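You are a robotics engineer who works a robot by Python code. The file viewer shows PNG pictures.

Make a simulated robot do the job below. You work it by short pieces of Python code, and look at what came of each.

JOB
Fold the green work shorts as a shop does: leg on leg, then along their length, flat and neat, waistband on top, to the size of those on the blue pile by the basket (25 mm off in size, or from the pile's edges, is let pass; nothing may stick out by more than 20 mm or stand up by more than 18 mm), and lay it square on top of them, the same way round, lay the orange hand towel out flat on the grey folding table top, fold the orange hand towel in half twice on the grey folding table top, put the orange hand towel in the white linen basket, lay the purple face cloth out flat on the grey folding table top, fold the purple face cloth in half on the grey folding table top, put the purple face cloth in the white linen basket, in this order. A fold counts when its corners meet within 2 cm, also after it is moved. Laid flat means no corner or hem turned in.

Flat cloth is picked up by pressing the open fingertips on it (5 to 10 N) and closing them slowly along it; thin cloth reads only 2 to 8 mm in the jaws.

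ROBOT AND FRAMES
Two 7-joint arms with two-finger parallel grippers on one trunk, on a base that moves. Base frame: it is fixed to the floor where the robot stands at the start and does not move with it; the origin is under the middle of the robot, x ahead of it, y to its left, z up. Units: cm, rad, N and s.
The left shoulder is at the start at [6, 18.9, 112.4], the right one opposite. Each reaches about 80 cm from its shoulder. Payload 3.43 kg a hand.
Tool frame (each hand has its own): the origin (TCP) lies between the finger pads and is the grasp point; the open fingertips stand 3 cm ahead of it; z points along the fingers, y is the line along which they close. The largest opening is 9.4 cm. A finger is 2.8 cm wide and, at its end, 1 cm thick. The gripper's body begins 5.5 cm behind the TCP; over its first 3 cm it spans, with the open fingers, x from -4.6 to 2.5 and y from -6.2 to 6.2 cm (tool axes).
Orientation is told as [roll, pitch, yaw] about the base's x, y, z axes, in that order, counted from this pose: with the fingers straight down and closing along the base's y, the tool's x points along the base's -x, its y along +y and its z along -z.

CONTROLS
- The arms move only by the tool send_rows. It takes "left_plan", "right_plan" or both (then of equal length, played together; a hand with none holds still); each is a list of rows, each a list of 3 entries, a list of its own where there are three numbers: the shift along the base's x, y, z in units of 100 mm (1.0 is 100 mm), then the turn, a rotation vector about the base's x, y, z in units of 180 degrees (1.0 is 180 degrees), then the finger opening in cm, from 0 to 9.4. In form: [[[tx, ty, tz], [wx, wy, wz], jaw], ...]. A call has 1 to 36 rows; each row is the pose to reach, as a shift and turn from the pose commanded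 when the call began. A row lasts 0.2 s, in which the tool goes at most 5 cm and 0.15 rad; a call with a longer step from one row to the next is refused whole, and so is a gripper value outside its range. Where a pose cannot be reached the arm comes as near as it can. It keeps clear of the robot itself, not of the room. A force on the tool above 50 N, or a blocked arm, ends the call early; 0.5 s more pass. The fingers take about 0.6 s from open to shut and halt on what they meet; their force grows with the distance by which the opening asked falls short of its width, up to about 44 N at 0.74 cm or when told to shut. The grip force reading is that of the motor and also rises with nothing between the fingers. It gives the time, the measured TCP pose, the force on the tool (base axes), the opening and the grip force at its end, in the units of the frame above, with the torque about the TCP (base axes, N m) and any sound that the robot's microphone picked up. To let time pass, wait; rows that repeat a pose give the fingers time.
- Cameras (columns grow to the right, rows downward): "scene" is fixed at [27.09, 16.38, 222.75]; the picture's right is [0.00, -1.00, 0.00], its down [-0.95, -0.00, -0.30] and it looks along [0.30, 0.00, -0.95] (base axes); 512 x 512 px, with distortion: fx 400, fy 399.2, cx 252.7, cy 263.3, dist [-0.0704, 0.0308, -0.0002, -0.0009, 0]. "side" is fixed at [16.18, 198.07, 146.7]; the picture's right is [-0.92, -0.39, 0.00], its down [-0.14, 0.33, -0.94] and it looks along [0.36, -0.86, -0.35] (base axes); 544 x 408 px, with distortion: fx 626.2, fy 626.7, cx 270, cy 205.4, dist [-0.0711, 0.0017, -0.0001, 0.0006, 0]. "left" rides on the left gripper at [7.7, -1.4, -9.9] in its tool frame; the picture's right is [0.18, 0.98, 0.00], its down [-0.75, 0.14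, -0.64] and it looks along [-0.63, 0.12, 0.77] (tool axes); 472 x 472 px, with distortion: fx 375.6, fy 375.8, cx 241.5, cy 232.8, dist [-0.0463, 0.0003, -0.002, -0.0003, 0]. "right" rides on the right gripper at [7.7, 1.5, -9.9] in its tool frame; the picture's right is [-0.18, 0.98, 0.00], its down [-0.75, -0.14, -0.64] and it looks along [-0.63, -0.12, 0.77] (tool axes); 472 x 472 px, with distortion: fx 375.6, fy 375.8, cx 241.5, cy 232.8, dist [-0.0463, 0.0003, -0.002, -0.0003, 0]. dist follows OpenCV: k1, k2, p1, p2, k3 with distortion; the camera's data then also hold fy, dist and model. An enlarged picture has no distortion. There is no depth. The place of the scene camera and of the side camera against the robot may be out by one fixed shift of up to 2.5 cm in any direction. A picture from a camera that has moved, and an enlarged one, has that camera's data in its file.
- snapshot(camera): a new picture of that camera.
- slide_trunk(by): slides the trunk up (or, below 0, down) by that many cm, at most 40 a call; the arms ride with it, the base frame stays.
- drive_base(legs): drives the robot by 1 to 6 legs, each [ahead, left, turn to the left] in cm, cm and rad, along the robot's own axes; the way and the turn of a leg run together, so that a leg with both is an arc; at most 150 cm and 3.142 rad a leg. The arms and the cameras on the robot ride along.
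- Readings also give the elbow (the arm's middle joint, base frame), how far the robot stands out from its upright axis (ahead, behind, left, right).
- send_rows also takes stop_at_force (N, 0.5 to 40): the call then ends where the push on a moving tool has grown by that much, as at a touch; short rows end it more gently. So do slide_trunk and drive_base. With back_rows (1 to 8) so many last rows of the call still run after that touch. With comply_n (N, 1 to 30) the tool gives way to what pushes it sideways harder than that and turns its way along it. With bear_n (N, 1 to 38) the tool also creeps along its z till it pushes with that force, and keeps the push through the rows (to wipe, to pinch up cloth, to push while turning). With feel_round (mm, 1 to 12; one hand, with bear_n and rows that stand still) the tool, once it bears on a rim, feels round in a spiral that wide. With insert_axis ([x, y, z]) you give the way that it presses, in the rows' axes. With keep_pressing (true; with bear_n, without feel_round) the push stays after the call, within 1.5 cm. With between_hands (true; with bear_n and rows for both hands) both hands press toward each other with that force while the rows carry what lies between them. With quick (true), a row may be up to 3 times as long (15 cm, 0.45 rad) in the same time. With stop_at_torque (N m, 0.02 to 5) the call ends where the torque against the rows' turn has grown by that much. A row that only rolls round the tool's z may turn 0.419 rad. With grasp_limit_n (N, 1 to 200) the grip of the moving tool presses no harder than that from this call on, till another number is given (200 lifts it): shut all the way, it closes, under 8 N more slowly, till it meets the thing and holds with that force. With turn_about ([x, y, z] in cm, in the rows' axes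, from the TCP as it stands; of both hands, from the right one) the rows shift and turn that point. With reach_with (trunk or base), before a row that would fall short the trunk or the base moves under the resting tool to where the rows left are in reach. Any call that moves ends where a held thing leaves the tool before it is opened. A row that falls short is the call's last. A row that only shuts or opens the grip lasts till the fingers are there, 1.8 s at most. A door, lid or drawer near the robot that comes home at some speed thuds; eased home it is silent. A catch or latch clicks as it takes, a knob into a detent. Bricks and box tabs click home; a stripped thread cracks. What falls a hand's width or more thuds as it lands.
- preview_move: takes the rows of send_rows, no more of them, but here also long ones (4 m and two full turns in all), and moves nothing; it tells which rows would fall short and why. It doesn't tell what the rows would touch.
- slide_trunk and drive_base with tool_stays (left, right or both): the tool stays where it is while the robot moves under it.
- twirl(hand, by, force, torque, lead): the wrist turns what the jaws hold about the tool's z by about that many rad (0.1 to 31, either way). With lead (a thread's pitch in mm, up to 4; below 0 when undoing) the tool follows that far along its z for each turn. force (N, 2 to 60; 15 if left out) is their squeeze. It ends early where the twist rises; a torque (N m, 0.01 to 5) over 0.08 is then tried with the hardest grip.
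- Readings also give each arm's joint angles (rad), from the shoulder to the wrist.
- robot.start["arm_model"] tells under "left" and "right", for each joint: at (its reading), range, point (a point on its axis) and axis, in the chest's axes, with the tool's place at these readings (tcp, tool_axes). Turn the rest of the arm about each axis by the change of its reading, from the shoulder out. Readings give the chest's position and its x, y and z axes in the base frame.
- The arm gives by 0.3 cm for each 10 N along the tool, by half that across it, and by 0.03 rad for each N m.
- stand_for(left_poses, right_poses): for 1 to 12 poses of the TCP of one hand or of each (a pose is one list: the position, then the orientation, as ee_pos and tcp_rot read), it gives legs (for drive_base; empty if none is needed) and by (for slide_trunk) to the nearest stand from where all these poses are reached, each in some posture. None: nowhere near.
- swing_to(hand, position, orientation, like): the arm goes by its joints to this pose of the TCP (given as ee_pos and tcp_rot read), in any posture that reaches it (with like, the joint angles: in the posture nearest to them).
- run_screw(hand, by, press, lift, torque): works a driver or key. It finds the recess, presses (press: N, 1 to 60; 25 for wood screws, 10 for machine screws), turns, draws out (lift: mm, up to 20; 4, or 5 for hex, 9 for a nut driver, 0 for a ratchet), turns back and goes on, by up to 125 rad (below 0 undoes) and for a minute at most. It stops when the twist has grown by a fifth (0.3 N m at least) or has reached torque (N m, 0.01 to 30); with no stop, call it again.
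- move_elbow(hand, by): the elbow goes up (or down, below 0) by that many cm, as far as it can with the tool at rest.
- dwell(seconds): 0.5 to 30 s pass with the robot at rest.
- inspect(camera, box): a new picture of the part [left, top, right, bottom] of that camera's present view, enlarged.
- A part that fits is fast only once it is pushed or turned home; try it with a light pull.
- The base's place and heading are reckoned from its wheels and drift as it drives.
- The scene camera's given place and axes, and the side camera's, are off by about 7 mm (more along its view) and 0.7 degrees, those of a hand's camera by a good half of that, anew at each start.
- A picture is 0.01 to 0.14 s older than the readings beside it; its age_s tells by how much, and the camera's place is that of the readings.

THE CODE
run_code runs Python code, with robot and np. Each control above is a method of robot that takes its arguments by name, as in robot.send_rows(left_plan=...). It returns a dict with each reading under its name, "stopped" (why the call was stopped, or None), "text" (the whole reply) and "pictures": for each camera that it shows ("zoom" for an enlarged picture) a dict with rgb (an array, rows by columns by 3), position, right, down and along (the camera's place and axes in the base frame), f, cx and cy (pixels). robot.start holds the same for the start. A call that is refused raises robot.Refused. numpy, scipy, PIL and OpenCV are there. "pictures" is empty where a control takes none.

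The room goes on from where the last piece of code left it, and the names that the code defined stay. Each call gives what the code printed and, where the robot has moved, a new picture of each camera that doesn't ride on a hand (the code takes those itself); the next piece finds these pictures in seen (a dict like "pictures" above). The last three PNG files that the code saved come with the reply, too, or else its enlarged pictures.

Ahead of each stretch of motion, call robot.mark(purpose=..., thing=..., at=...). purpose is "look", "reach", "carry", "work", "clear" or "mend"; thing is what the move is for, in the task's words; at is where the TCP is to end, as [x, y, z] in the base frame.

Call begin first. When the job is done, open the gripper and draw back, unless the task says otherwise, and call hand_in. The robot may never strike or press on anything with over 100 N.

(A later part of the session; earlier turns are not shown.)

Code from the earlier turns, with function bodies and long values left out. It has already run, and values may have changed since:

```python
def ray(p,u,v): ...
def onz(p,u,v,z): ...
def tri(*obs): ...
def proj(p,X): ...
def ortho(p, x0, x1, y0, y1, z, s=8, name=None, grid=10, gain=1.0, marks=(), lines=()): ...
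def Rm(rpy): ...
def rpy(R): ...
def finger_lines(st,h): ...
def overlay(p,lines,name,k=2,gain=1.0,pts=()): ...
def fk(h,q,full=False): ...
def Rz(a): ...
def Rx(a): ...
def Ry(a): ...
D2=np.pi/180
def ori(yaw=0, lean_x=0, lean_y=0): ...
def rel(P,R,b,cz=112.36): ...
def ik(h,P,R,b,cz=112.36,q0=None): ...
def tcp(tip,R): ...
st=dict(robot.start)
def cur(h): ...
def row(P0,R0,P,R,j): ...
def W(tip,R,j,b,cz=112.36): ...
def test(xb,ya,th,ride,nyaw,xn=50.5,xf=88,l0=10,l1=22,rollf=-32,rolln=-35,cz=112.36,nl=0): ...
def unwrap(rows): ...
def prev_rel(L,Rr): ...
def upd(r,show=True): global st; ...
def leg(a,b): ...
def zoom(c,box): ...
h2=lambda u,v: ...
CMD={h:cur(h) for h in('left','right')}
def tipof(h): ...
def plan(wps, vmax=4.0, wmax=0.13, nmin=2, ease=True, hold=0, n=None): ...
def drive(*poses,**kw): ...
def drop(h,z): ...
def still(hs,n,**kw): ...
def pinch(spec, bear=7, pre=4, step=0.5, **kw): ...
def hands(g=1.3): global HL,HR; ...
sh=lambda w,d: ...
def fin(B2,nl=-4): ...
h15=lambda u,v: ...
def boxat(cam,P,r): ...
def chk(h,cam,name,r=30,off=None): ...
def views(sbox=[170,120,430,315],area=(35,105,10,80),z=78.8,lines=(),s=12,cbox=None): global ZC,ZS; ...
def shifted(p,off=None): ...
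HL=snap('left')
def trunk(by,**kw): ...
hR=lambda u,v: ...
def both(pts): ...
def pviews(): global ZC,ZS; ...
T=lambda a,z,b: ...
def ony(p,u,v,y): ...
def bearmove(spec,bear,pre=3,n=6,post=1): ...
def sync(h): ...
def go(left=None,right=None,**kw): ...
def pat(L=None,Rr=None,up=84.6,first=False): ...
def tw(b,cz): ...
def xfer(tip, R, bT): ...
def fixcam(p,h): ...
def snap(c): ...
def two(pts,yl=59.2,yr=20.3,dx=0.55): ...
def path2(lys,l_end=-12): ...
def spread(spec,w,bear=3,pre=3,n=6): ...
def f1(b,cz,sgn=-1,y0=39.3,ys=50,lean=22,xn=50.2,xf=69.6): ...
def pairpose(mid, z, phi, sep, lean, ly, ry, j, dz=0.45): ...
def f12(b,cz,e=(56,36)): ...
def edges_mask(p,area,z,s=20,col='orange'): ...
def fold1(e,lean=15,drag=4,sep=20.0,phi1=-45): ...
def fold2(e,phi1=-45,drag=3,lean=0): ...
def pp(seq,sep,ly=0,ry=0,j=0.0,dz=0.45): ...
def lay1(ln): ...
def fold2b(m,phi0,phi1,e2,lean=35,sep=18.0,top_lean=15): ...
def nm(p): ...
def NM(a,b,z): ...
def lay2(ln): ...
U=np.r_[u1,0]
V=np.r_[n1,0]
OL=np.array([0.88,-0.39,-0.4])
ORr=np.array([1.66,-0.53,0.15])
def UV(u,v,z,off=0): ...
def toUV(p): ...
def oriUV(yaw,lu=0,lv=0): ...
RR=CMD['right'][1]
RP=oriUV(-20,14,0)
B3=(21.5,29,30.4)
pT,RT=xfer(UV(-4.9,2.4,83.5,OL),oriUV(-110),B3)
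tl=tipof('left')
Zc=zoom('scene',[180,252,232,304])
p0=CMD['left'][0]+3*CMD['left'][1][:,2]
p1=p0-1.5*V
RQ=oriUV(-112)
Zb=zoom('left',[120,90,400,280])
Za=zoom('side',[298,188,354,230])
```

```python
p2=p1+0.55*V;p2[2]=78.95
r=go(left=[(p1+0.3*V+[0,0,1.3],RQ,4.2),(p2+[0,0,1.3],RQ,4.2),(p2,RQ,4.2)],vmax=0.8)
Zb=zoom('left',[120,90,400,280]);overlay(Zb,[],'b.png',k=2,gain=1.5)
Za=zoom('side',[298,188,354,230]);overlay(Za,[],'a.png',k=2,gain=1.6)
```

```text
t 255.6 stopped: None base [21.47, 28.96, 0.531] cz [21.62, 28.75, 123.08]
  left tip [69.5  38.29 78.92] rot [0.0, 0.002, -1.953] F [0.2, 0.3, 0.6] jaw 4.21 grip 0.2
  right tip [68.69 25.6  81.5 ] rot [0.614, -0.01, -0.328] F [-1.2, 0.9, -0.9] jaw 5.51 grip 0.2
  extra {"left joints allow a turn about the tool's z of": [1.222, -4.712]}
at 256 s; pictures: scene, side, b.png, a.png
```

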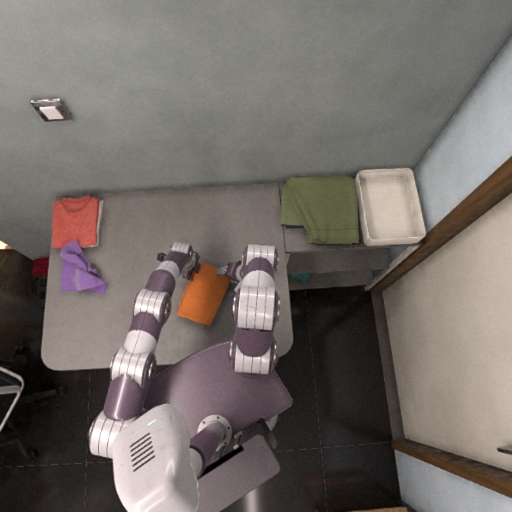

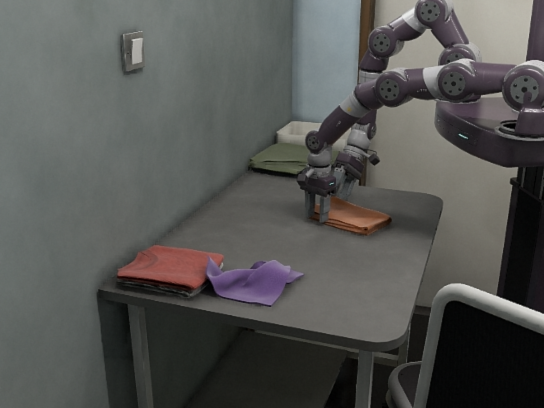

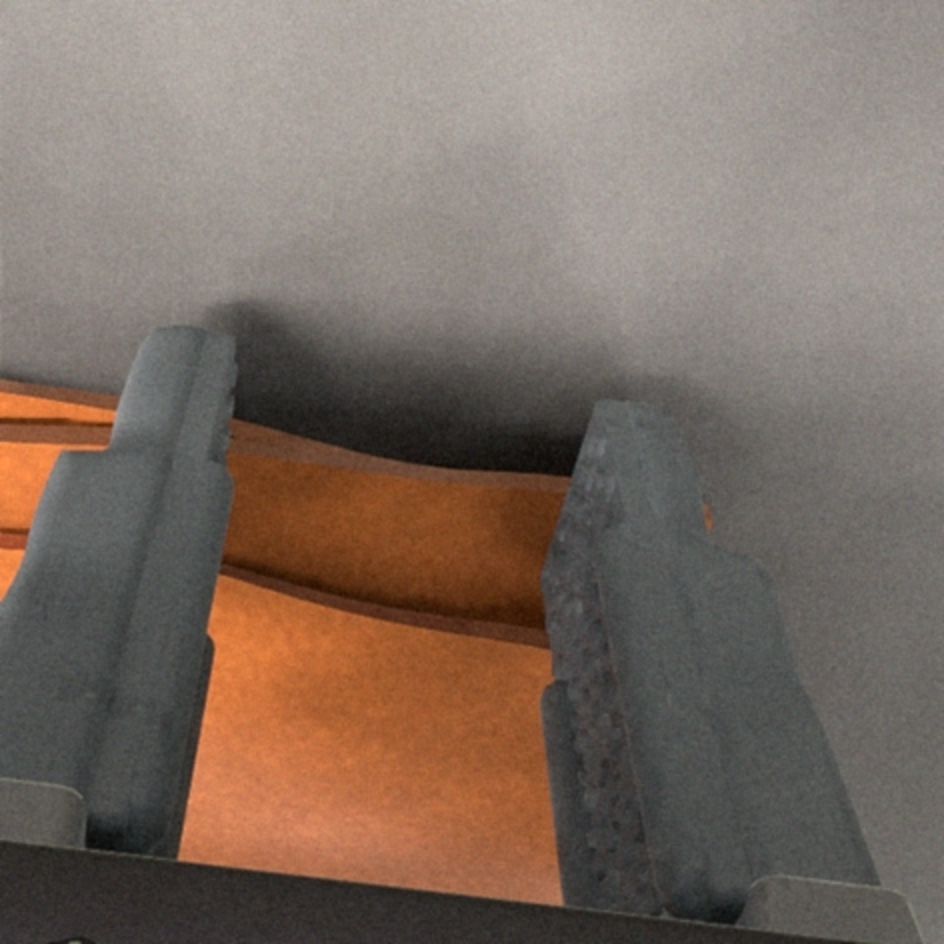

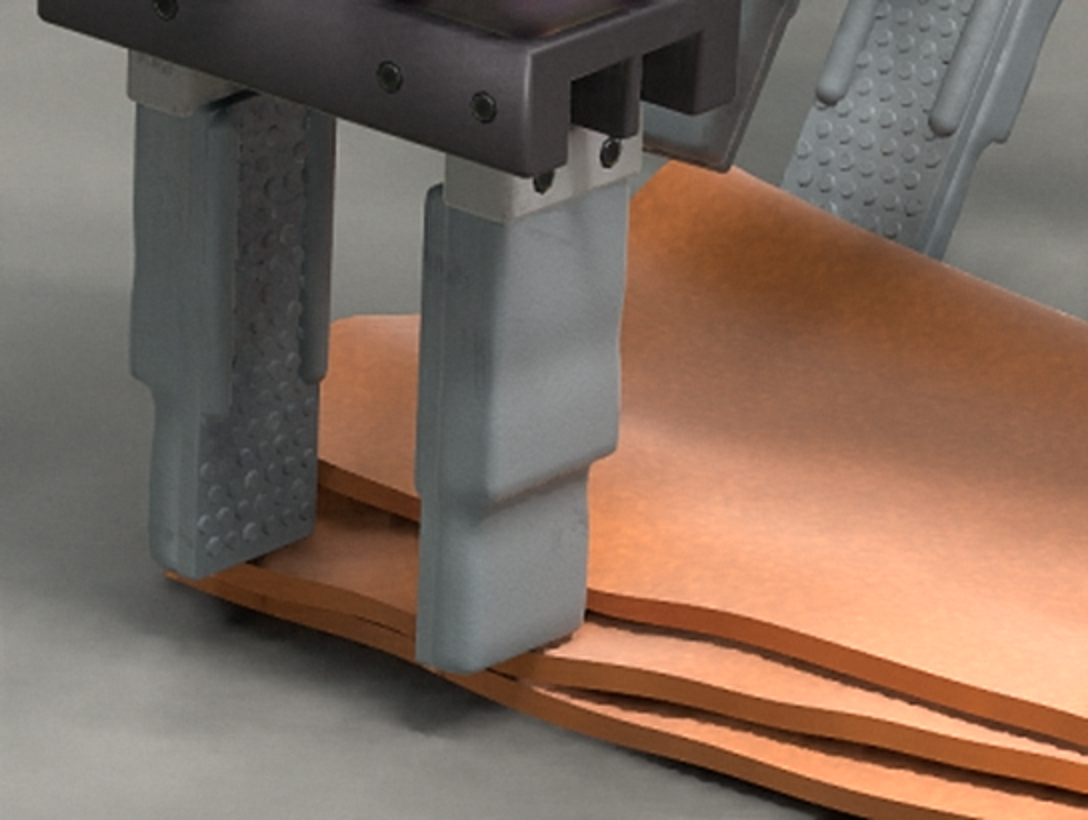

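```python
r=pinch({'left':tuple(-1.65*U)},bear=5.5,pre=3)
Zb=zoom('left',[120,60,400,300]);overlay(Zb,[],'b.png',k=2,gain=1.5)
views(sbox=[295,185,395,260],area=(45,80,17,52),s=24,z=79.6)
```

```text
t 258.7 stopped: None base [21.47, 28.96, 0.531] cz [21.59, 28.73, 123.08]
  left tip [68.15 38.78 78.56] rot [0.005, -0.005, -1.953] F [1.5, -0.5, 5.7] jaw 0.39 grip 43.9
  right tip [68.68 25.6  81.5 ] rot [0.614, -0.01, -0.328] F [-1.1, 1.1, -1.0] jaw 5.51 grip 0.1
  extra {'left_mean force': [1.48, -0.13, 5.68], 'right_mean force': [-1.07, 0.99, -1.01], "left joints allow a turn about the tool's z of": [1.222, -4.712]}
at 259 s; pictures: scene, side, b.png, s.png, t.png
```

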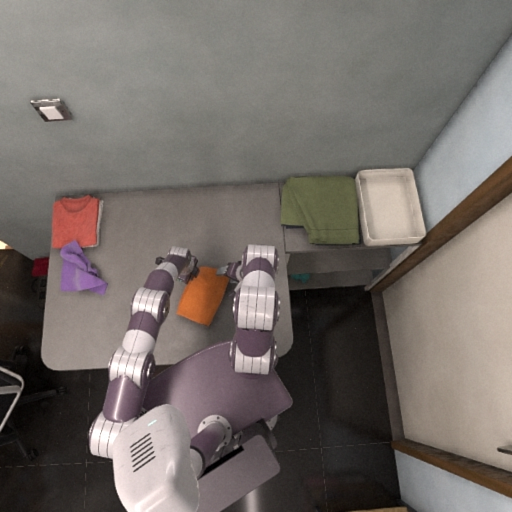

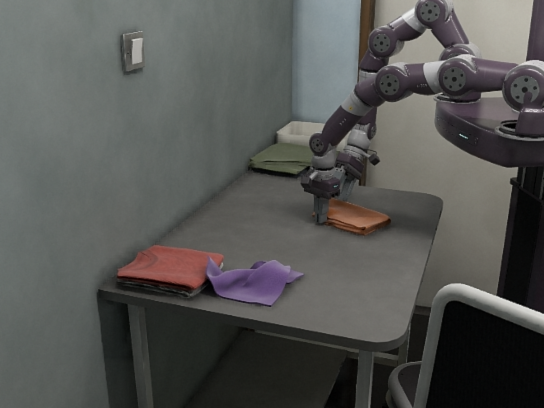

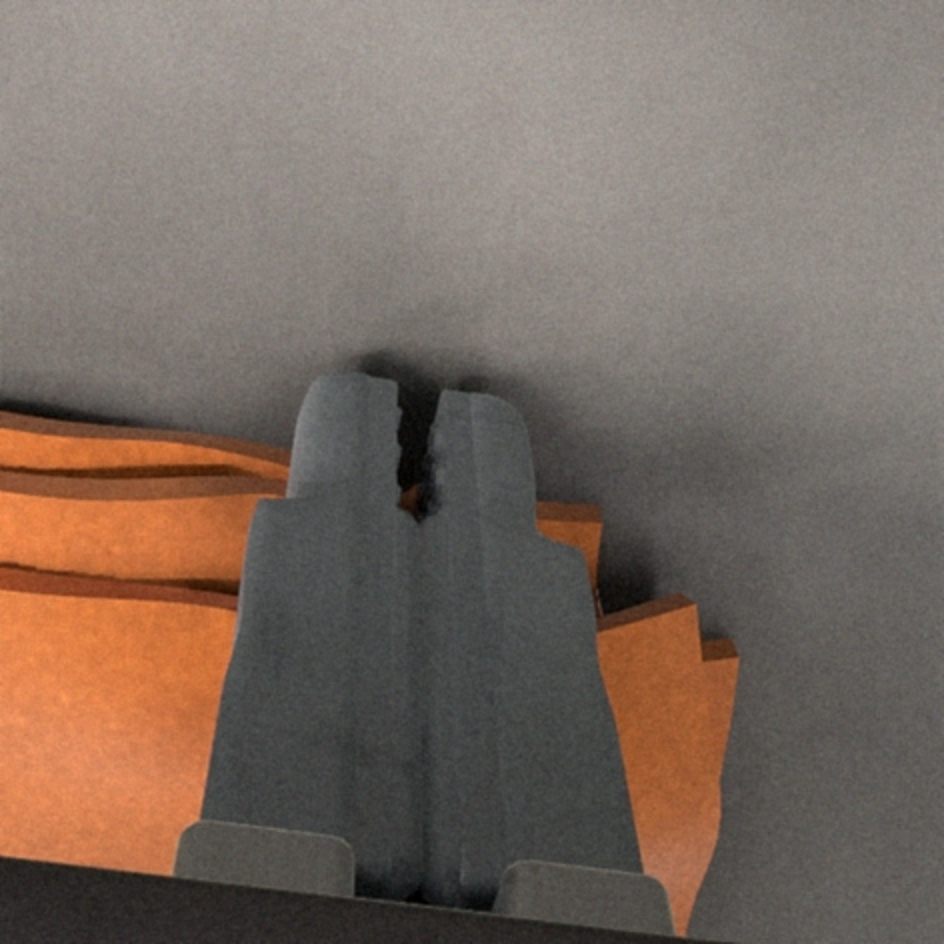

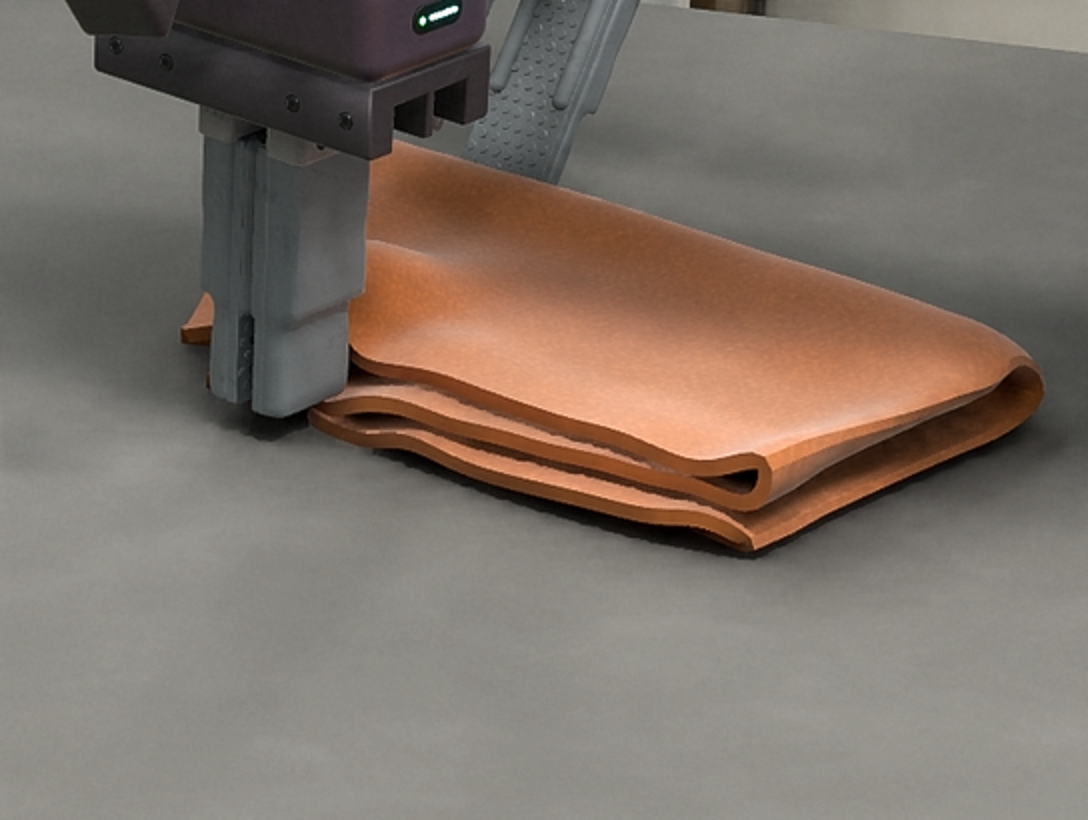

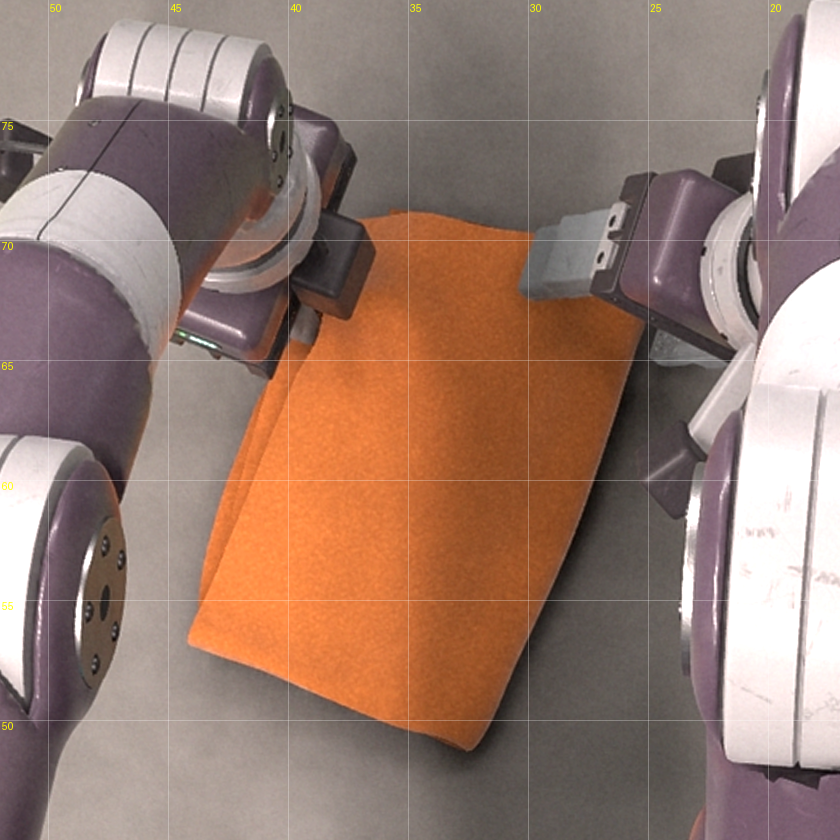

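```python
p3=tipof('left')
r=go(left=[(p3+[0,0,2.2],RQ,0.0)],vmax=0.8,hold=1)
Zb=zoom('left',[120,60,400,300]);overlay(Zb,[],'b.png',k=2,gain=1.5)
views(sbox=[295,185,395,260],area=(45,80,17,52),s=24,z=79.6)
```

```text
t 259.8 stopped: None base [21.46, 28.96, 0.531] cz [21.61, 28.77, 123.08]
  left tip [68.   38.78 80.72] rot [-0.002, 0.004, -1.955] F [0.0, 0.6, 0.2] jaw 0.36 grip 43.9
  right tip [68.69 25.62 81.5 ] rot [0.614, -0.01, -0.328] F [-1.2, 1.1, -0.9] jaw 5.51 grip 0.1
  extra {"left joints allow a turn about the tool's z of": [1.222, -4.712]}
at 260 s; pictures: scene, side, b.png, s.png, t.png
```

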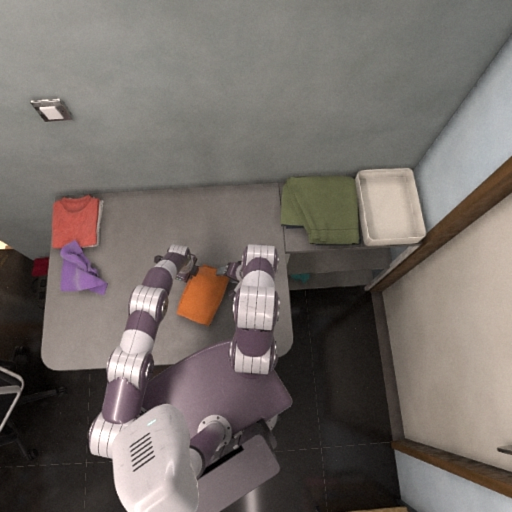

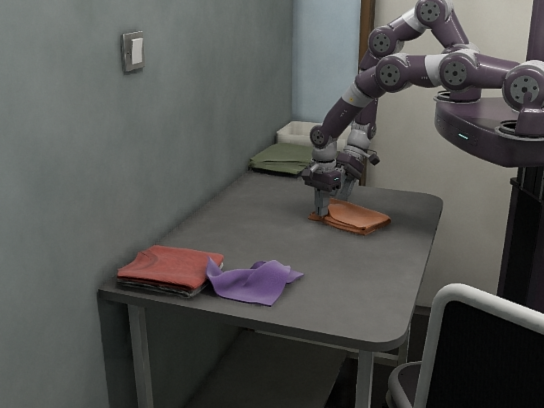

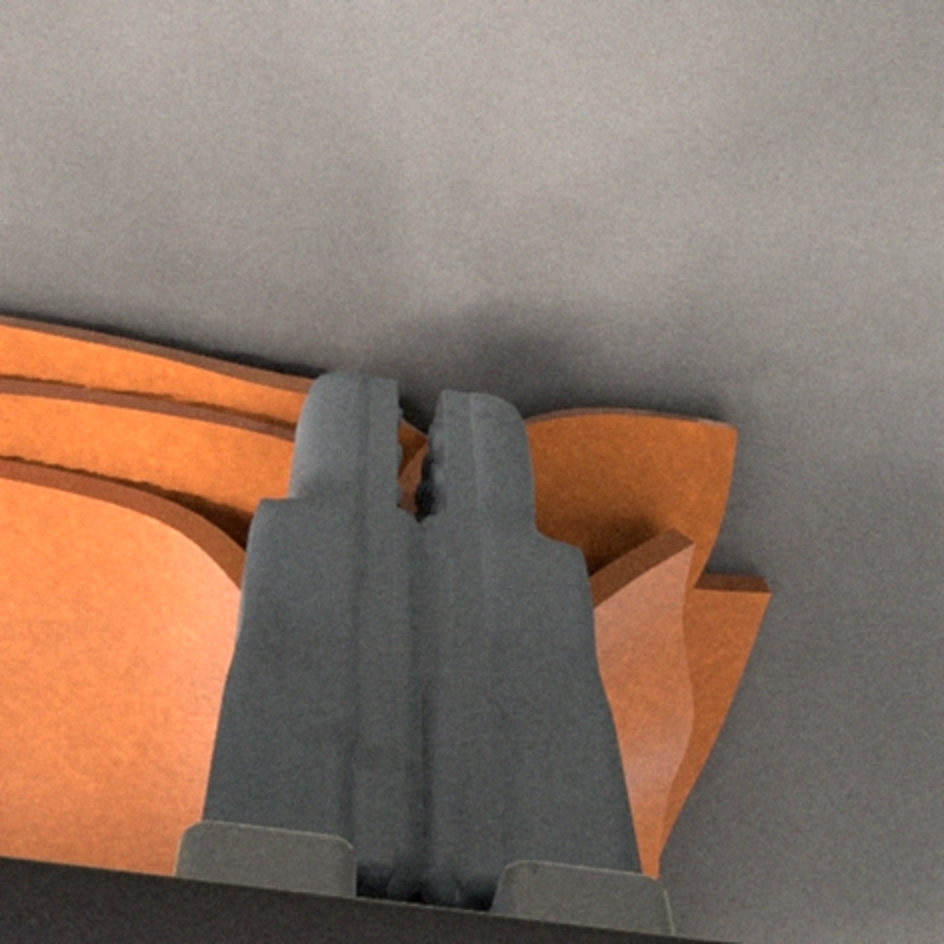

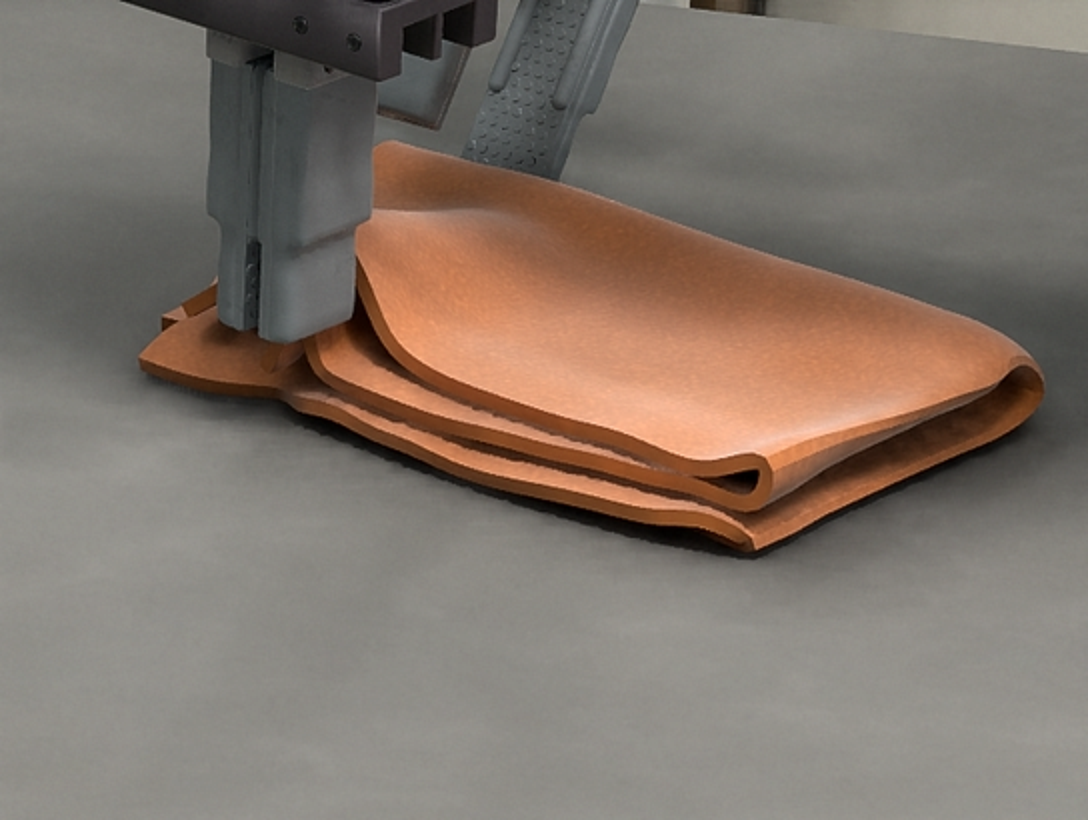

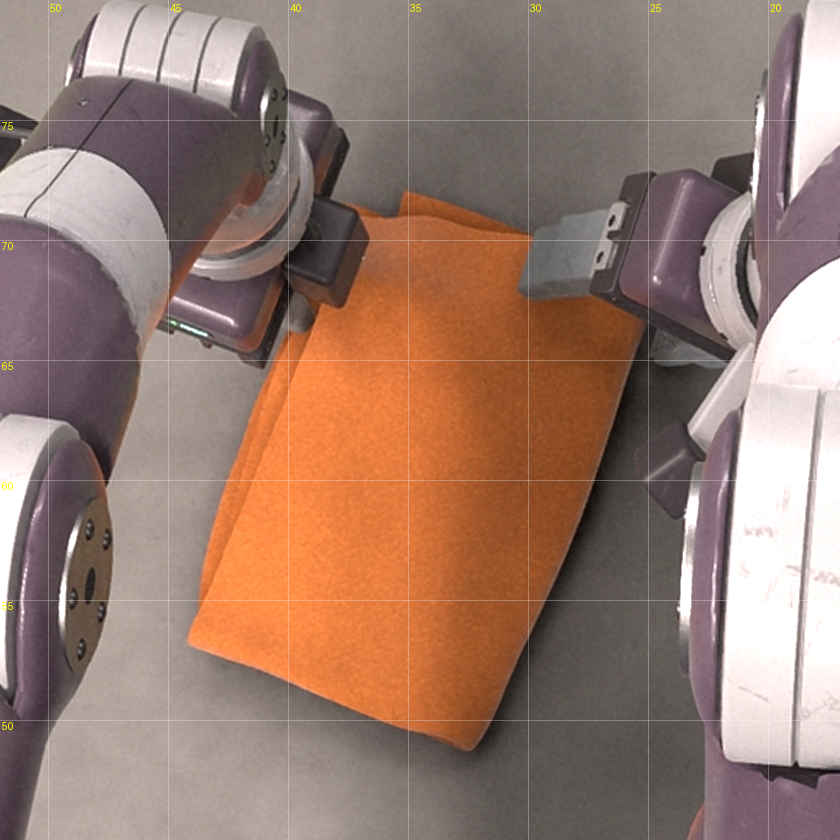

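```python
print(toUV(tipof('left')-OL))
def page(phi,r,lam,u,j=0.0,yaw=-112):
    gv=-11+r*np.cos(phi*D2);gz=1+r*np.sin(phi*D2);l=lam*D2
    return (UV(u,gv+0.8*np.cos(l)+0.8*np.sin(l),78.35+gz+0.8*np.sin(l)-0.8*np.cos(l),OL),oriUV(yaw,0,lam),j)
tr=tipof('right')
Rout=[(tr-2.5*V+[0,0,1.0],RR,5.5),(tr-9*V+[0,0,7],oriUV(-20,0,25),5.0),((61,-12,97),ori(-20,5),4.2)]
Lpg=[page(30,11.3,12,-6.4),page(60,11.3,28,-6.4),page(90,11.5,42,-6.4),page(120,12,52,-6.5),page(135,12.3,55,-6.6)]
b0=tuple(st['robot x, y, heading']);lw=(tipof('left'),RQ,0.0)
print(prev_rel([W(*w,b0,123.08) for w in [lw]*3+Lpg+[page(138,15,55,-7.5)]],[W(*w,b0,123.08) for w in Rout+[Rout[-1]]*6]))
for w in Lpg: print(w[0])
```

```text
[-6.47  1.51 81.12]
left hand would fall short: row 6, 7, 8, 9 (row 6: joint 6 at its end (1 is at the shoulder); short by 4.9 cm and 0.192 rad; no clear posture reaches the last pose from here; it does with the base -14.1 cm ahead and -14.1 to the left; with reach_with the robot looks for a place from which the rows are in reach)
[67.46 37.09 83.98]
[66.09 33.33 88.41]
[64.17 28.06 90.39]
[62.02 22.45 89.48]
[61.   19.94 87.84]
at 260 s; pictures: scene, side
```

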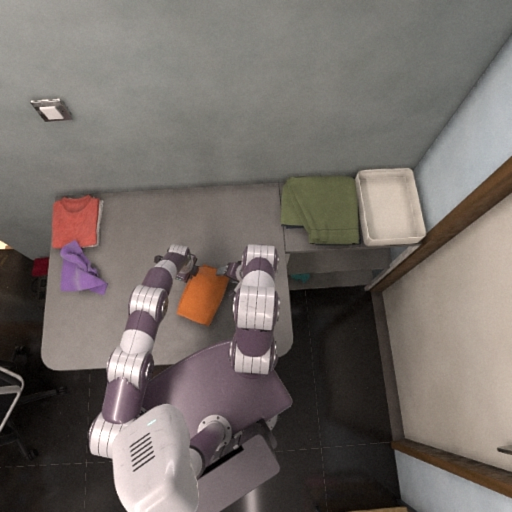

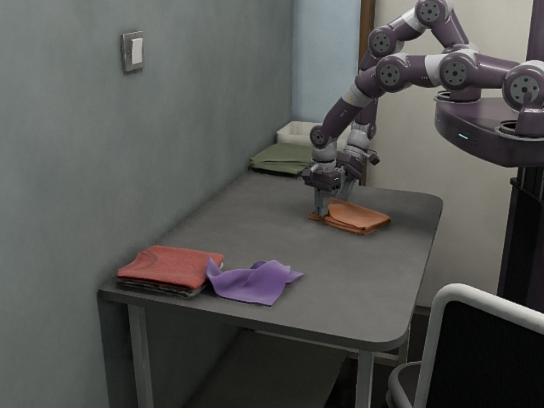

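```python
def page(phi,r,lam,u,lu=0,j=0.0,yaw=-112):
    gv=-11+r*np.cos(phi*D2);gz=1+r*np.sin(phi*D2);l=lam*D2
    return (UV(u,gv+0.8*np.cos(l)+0.8*np.sin(l),78.35+gz+0.8*np.sin(l)-0.8*np.cos(l),OL),oriUV(yaw,lu,lam),j)
for b in (b0,(22,18,30*D2),(23,14,25*D2)):
  for lu,k in [(0,1),(10,1),(18,1),(10,0.8),(18,0.8)]:
    Lpg=[page(30,11.3,12*k,-6.4,lu*.3),page(60,11.3,28*k,-6.4,lu*.6),page(90,11.5,42*k,-6.4,lu),page(120,12,52*k,-6.5,lu),page(135,12.3,55*k,-6.6,lu),page(138,15,55*k,-7.5,lu)]
    Rw=[W(*w,b0,123.08) for w in Rout+[Rout[-1]]*7]
    print(np.round(b,2),lu,k,prev_rel([W(*lw,b0,123.08)]*3+[W(*w,b,123.08) for w in [lw]+Lpg],Rw)[:130])
```

```text
[21.46 28.96  0.53] 0 1 left hand would fall short: row 7, 8, 9, 10 (row 7: joint 6 at its end (1 is at the shoulder); short by 4.9 cm and 0.192 rad; no c
[21.46 28.96  0.53] 10 1 left hand would fall short: row 7, 8, 9, 10 (row 7: joint 6 at its end (1 is at the shoulder); short by 0.8 cm and 0.035 rad; no c
[21.46 28.96  0.53] 18 1 left hand would fall short: row 8, 9, 10 (row 8: the arm would meet the other arm; short by 6.7 cm and 0.192 rad; no clear posture
[21.46 28.96  0.53] 10 0.8 left hand would fall short: row 8, 9, 10 (row 8: joint 6 at its end (1 is at the shoulder); short by 3.2 cm and 0.07 rad; no clear
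[21.46 28.96  0.53] 18 0.8 left hand would fall short: row 8, 9, 10 (row 8: the arm would meet the robot's body; short by 4.5 cm and 0.105 rad; no clear post
[22.   18.    0.52] 0 1 left hand would fall short: row 8, 9, 10 (row 8: joint 6 at its end (1 is at the shoulder); short by 6.0 cm and 0.157 rad; the las
[22.   18.    0.52] 10 1 left hand would fall short: row 8, 9, 10 (row 8: joint 6 at its end (1 is at the shoulder); short by 2.0 cm and 0.052 rad; the las
[22.   18.    0.52] 18 1 left hand would fall short: row 8, 9, 10 (row 8: the arm would meet the robot's body; short by 1.9 cm and 0.052 rad; the last pose
[22.   18.    0.52] 10 0.8 left hand would fall short: row 9, 10 (row 9: the arm would meet the robot's body; short by 1.2 cm and 0.017 rad; the last pose is
[22.   18.    0.52] 18 0.8 left hand would fall short: row 9, 10 (row 9: the arm would meet the robot's body; short by 2.9 cm and 0.035 rad; the last pose is
[23.   14.    0.44] 0 1 left hand would fall short: row 8, 9, 10 (row 8: joint 6 at its end (1 is at the shoulder); short by 3.1 cm and 0.087 rad; the las
[23.   14.    0.44] 10 1 left hand would fall short: row 8, 9, 10 (row 8: joint 6 at its end (1 is at the shoulder); short by 0.7 cm and 0.017 rad; the las
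[23.   14.    0.44] 18 1 left hand would fall short: row 9, 10 (row 9: joint 6 at its end (1 is at the shoulder); short by 3.0 cm and 0.052 rad; the last p
[23.   14.    0.44] 10 0.8 every row is in reach
[23.   14.    0.44] 18 0.8 left hand would fall short: row 10 (row 10: the arm would meet the robot's body; short by 2.9 cm and 0.0 rad; the last pose is in
at 260 s; pictures: scene, side
```

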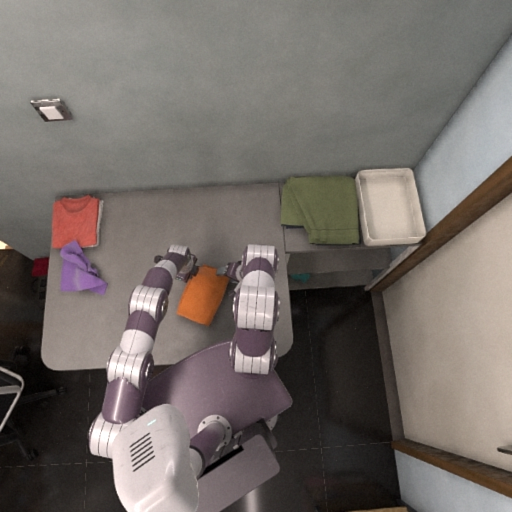

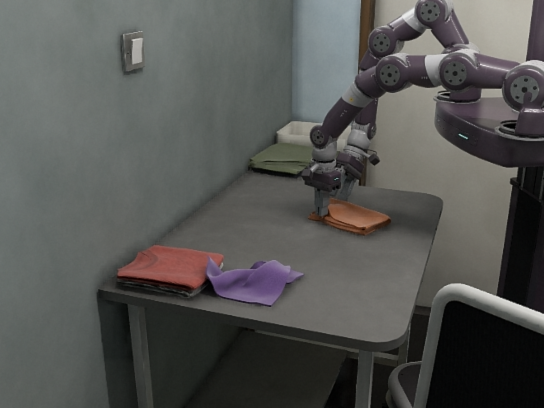

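```python
def legclear(b):
    d=Rz(-b[2])@np.array([46.5-b[0],5-b[1],0]);return np.hypot(max(d[0]-23,0),max(abs(d[1])-22,0))-2
for b in (b0,(19,30,10*D2),(17,20,15*D2),(15,14,10*D2),(14,8,10*D2),(16,12,18*D2)):
  for lu,k in [(12,1),(12,0.8),(8,0.8),(12,0.6),(8,0.45)]:
    Lpg=[page(30,11.3,12*k,-6.4,lu*.3),page(60,11.3,28*k,-6.4,lu*.6),page(90,11.5,42*k,-6.4,lu),page(120,12,52*k,-6.5,lu),page(135,12.3,55*k,-6.6,lu),page(138,15,55*k,-7.5,lu)]
    Rw=[W(*w,b0,123.08) for w in Rout[:2]+[((58,-18,99),ori(-20,5),4.2)]*8]
    print(np.round(b,2),round(legclear(b),1),lu,k,prev_rel([W(*lw,b0,123.08)]*3+[W(*w,b,123.08) for w in [lw]+Lpg],Rw)[:110])
```

```text
[21.46 28.96  0.53] 9.3 12 1 left hand would fall short: row 8, 9, 10 (row 8: joint 6 at its end (1 is at the shoulder); short by 6.4 cm an
[21.46 28.96  0.53] 9.3 12 0.8 left hand would fall short: row 8, 9, 10 (row 8: the arm would meet the other arm; short by 4.1 cm and 0.087 r
[21.46 28.96  0.53] 9.3 8 0.8 left hand would fall short: row 8, 9, 10 (row 8: joint 6 at its end (1 is at the shoulder); short by 4.2 cm an
[21.46 28.96  0.53] 9.3 12 0.6 left hand would fall short: row 8, 9, 10 (row 8: the arm would meet the other arm; short by 1.7 cm and 0.035 r
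[21.46 28.96  0.53] 9.3 8 0.45 left hand would fall short: row 9, 10 (row 9: the arm would meet the other arm; short by 2.2 cm and 0.017 rad;
[19.   30.    0.17] 5.4 12 1 left hand would fall short: row 8, 9, 10 (row 8: joint 6 at its end (1 is at the shoulder); short by 6.2 cm an
[19.   30.    0.17] 5.4 12 0.8 left hand would fall short: row 8, 9, 10 (row 8: joint 6 at its end (1 is at the shoulder); short by 1.9 cm an
[19.   30.    0.17] 5.4 8 0.8 left hand would fall short: row 8, 9, 10 (row 8: joint 6 at its end (1 is at the shoulder); short by 3.6 cm an
[19.   30.    0.17] 5.4 12 0.6 every row is in reach
[19.   30.    0.17] 5.4 8 0.45 every row is in reach
[17.   20.    0.26] -0.4 12 1 left hand would fall short: row 8, 9, 10 (row 8: joint 6 at its end (1 is at the shoulder); short by 2.6 cm an
[17.   20.    0.26] -0.4 12 0.8 left hand would fall short: row 10 (row 10: joint 6 at its end (1 is at the shoulder); short by 0.5 cm and 0.0
[17.   20.    0.26] -0.4 8 0.8 left hand would fall short: row 9, 10 (row 9: joint 6 at its end (1 is at the shoulder); short by 1.5 cm and 0
[17.   20.    0.26] -0.4 12 0.6 every row is in reach
[17.   20.    0.26] -0.4 8 0.45 every row is in reach
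[15.   14.    0.17] 4.5 12 1 left hand would fall short: row 8, 9, 10 (row 8: joint 6 at its end (1 is at the shoulder); short by 0.7 cm an
[15.   14.    0.17] 4.5 12 0.8 every row is in reach
[15.   14.    0.17] 4.5 8 0.8 every row is in reach
[15.   14.    0.17] 4.5 12 0.6 every row is in reach
[15.   14.    0.17] 4.5 8 0.45 every row is in reach
[14.    8.    0.17] 6.5 12 1 left hand would fall short: row 9, 10 (row 9: joint 6 at its end (1 is at the shoulder); short by 1.8 cm and 0
[14.    8.    0.17] 6.5 12 0.8 every row is in reach
[14.    8.    0.17] 6.5 8 0.8 every row is in reach
[14.    8.    0.17] 6.5 12 0.6 every row is in reach
[14.    8.    0.17] 6.5 8 0.45 every row is in reach
[16.   12.    0.31] 1.8 12 1 left hand would fall short: row 9, 10 (row 9: joint 6 at its end (1 is at the shoulder); short by 3.1 cm and 0
[16.   12.    0.31] 1.8 12 0.8 every row is in reach
[16.   12.    0.31] 1.8 8 0.8 every row is in reach
[16.   12.    0.31] 1.8 12 0.6 every row is in reach
[16.   12.    0.31] 1.8 8 0.45 every row is in reach
at 260 s; pictures: scene, side
```

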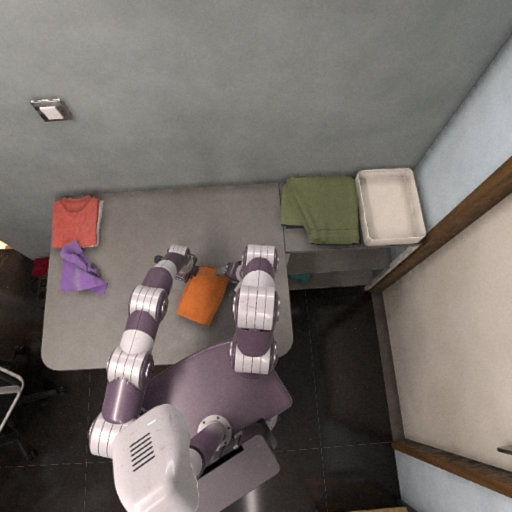

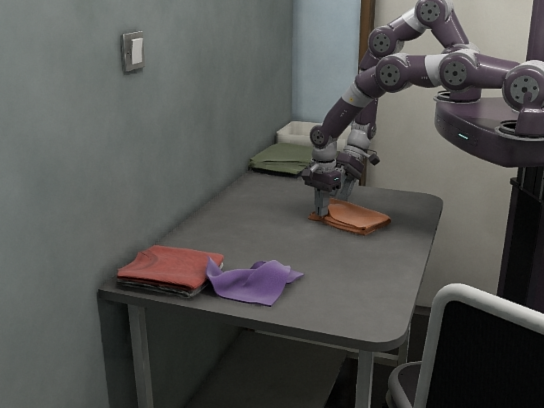

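```python
for rp in [(55,-20,99),(48,-24,100),(42,-26,100)]:
  for lu,k in [(14,0.7),(12,0.6),(8,0.45)]:
    Lpg=[page(30,11.3,12*k,-6.4,lu*.3),page(60,11.3,28*k,-6.4,lu*.6),page(90,11.5,42*k,-6.4,lu),page(120,12,52*k,-6.5,lu),page(135,12.3,55*k,-6.6,lu),page(138,15,55*k,-7.5,lu)]
    Rw=[W(*w,b0,123.08) for w in Rout[:2]+[(rp,ori(-30,5),4.2)]*8]
    print(rp,lu,k,prev_rel([W(*lw,b0,123.08)]*3+[W(*w,b0,123.08) for w in [lw]+Lpg],Rw)[:130])
```

```text
(55, -20, 99) 14 0.7 left hand would fall short: row 8, 9, 10 (row 8: the arm would meet the other arm; short by 3.3 cm and 0.07 rad; no clear posture 
(55, -20, 99) 12 0.6 left hand would fall short: row 8, 9, 10 (row 8: the arm would meet the other arm; short by 1.8 cm and 0.035 rad; no clear posture
(55, -20, 99) 8 0.45 left hand would fall short: row 9, 10 (row 9: the arm would meet the other arm; short by 2.6 cm and 0.017 rad; no clear posture re
(48, -24, 100) 14 0.7 left hand would fall short: row 8, 9, 10 (row 8: the arm would meet the other arm; short by 3.1 cm and 0.052 rad; no clear posture
(48, -24, 100) 12 0.6 left hand would fall short: row 8, 9, 10 (row 8: the arm would meet the other arm; short by 1.6 cm and 0.035 rad; no clear posture
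(48, -24, 100) 8 0.45 left hand would fall short: row 9, 10 (row 9: the arm would meet the other arm; short by 2.7 cm and 0.017 rad; no clear posture re
(42, -26, 100) 14 0.7 left hand would fall short: row 8, 9, 10 (row 8: the arm would meet the other arm; short by 3.3 cm and 0.07 rad; no clear posture 
(42, -26, 100) 12 0.6 left hand would fall short: row 8, 9, 10 (row 8: the arm would meet the other arm; short by 1.8 cm and 0.035 rad; no clear posture
(42, -26, 100) 8 0.45 left hand would fall short: row 9, 10 (row 9: the arm would meet the other arm; short by 2.3 cm and 0.017 rad; no clear posture re
at 260 s; pictures: scene, side
```

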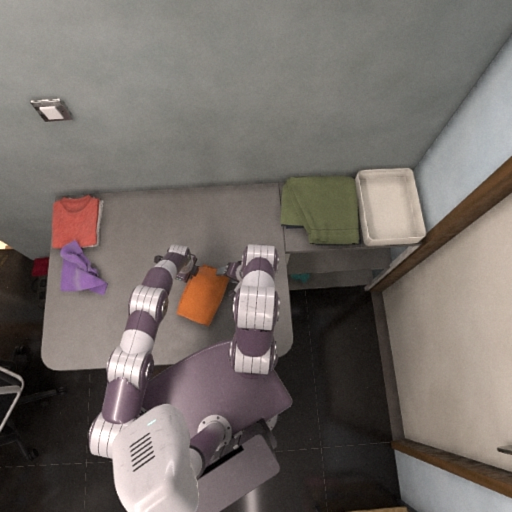

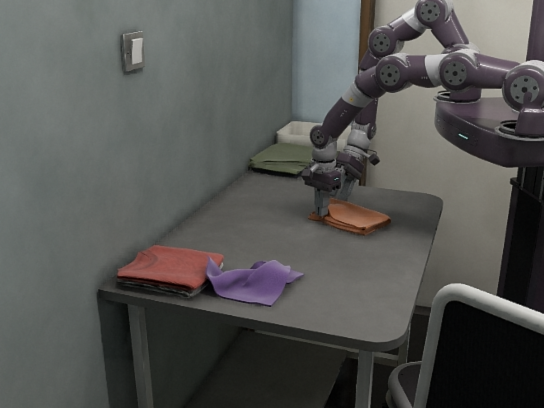

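```python
B4=(18,30,10)
pT,RT=xfer((60,-12,97),ori(-25,5),B4);print(pT,legclear((18,30,10*D2)))
robot.mark(purpose='mend',thing='orange hand towel',at=[60,18,91])
r=go(right=Rout[:2]+[(pT,RT,4.2)],vmax=3.5)
r=drive(B4,tool_stays='left')
print(toUV(tipof('left')-OL))
lu,k=12,0.6
Lpg=[page(30,11.3,12*k,-6.4,lu*.3),page(60,11.2,28*k,-6.4,lu*.6),page(90,11.2,42*k,-6.4,lu),page(120,11.4,52*k,-6.5,lu),page(135,11.6,55*k,-6.6,lu)]
go(left=Lpg,dry=True,vmax=1.8)
views(sbox=[295,175,415,265],area=(42,82,8,48),s=21,z=79.0)
```

```text
[75.48  4.26 97.  ] 5.603886967216549
t 262.4 stopped: None base [21.46, 28.96, 0.531] cz [21.63, 28.73, 123.08]
  left tip [68.01 38.82 80.7 ] rot [-0.002, 0.004, -1.955] F [0.1, 0.3, 0.0] jaw 0.36 grip 44.2
  right tip [75.57  4.28 96.91] rot [0.037, -0.078, -0.084] F [0.0, -0.2, -0.3] jaw 4.21 grip 0.1
  extra {"right joints allow a turn about the tool's z of": [3.316, -2.618]}
t 266.0 stopped: None base [17.81, 29.77, 0.183] cz [18.1, 29.72, 123.07]
  left tip [67.92 38.82 80.63] rot [-0.002, 0.005, -1.955] F [0.6, 0.1, 0.1] jaw 0.36 grip 43.8
  right tip [ 60.09 -12.08  96.94] rot [0.037, -0.079, -0.44] F [-0.3, -0.2, -0.3] jaw 4.21 grip 0.1
[-6.55  1.52 81.03]
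PREVIEW 16 rows: every row is in reach
at 266 s; pictures: scene, side, s.png, t.png
```

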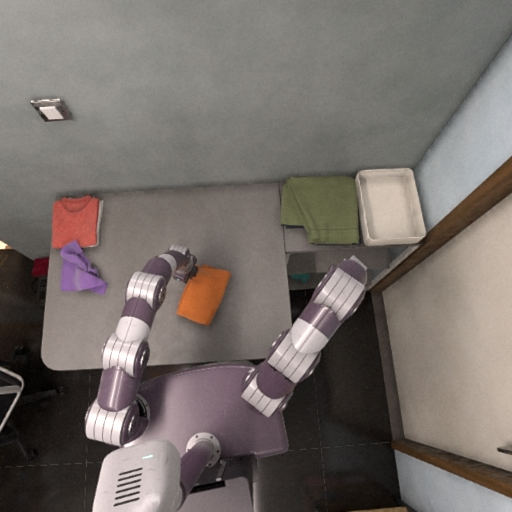

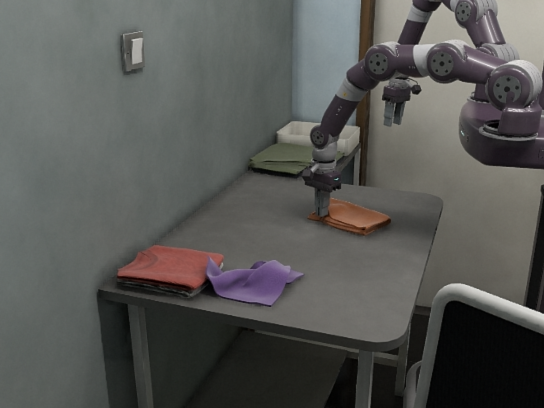

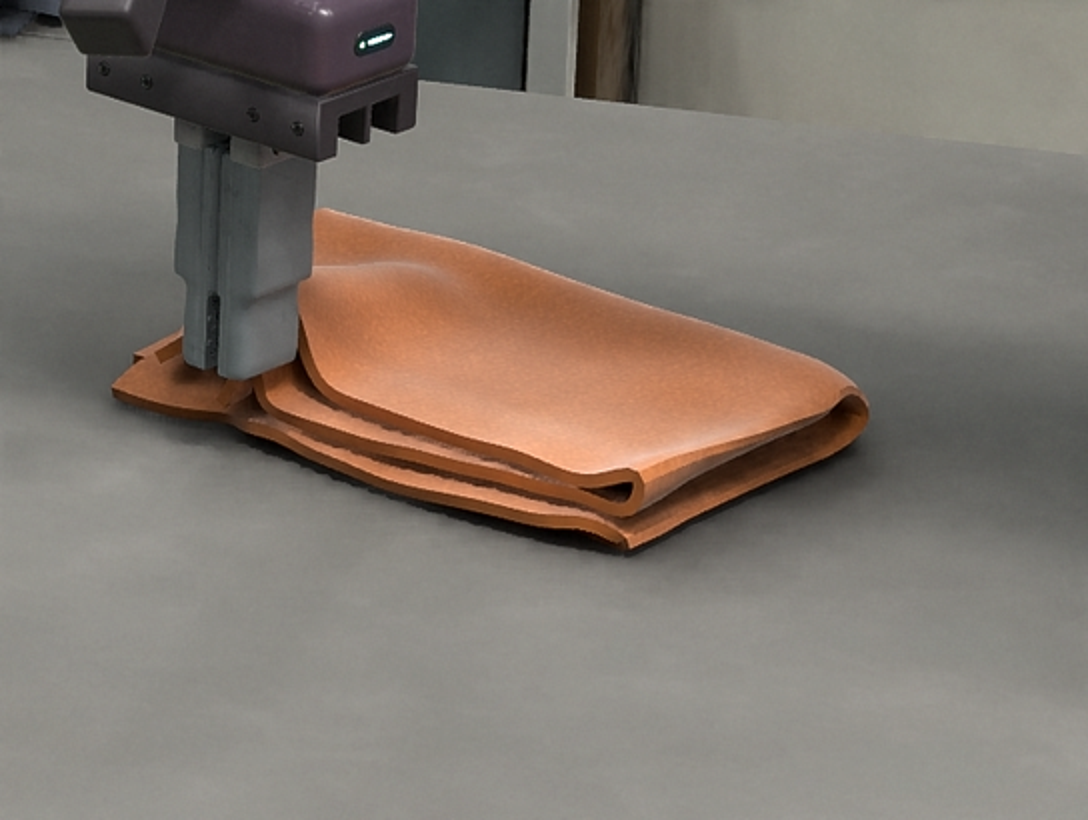

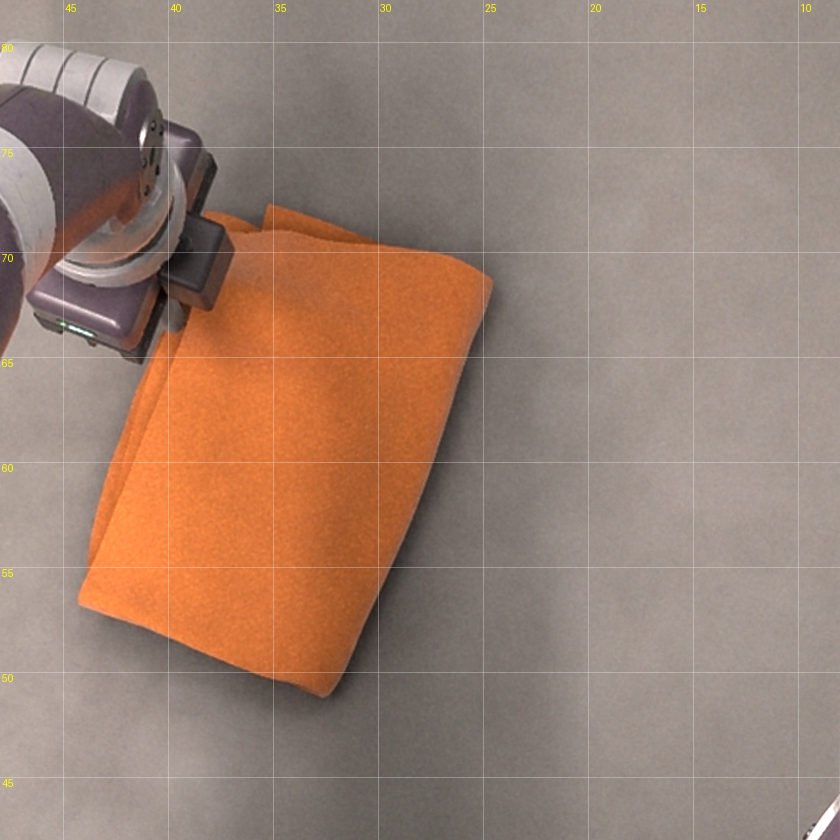

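```python
r=go(left=Lpg,vmax=1.8,hold=1)
views(sbox=[295,160,425,257],area=(42,82,8,48),s=21,z=79.0);hands()
```

```text
t 270.2 stopped: None base [17.82, 29.77, 0.185] cz [17.99, 29.63, 123.07]
  left tip [61.23 20.34 86.88] rot [0.187, 0.576, -1.962] F [0.7, 0.4, 0.8] jaw 0.36 grip 44.5
  right tip [ 60.07 -12.06  96.96] rot [0.037, -0.079, -0.44] F [-0.1, 0.0, -0.3] jaw 4.21 grip 0.0
  extra {"left joints allow a turn about the tool's z of": [2.443, -3.491]}
at 270 s; pictures: scene, side, s.png, t.png, hands.png
```

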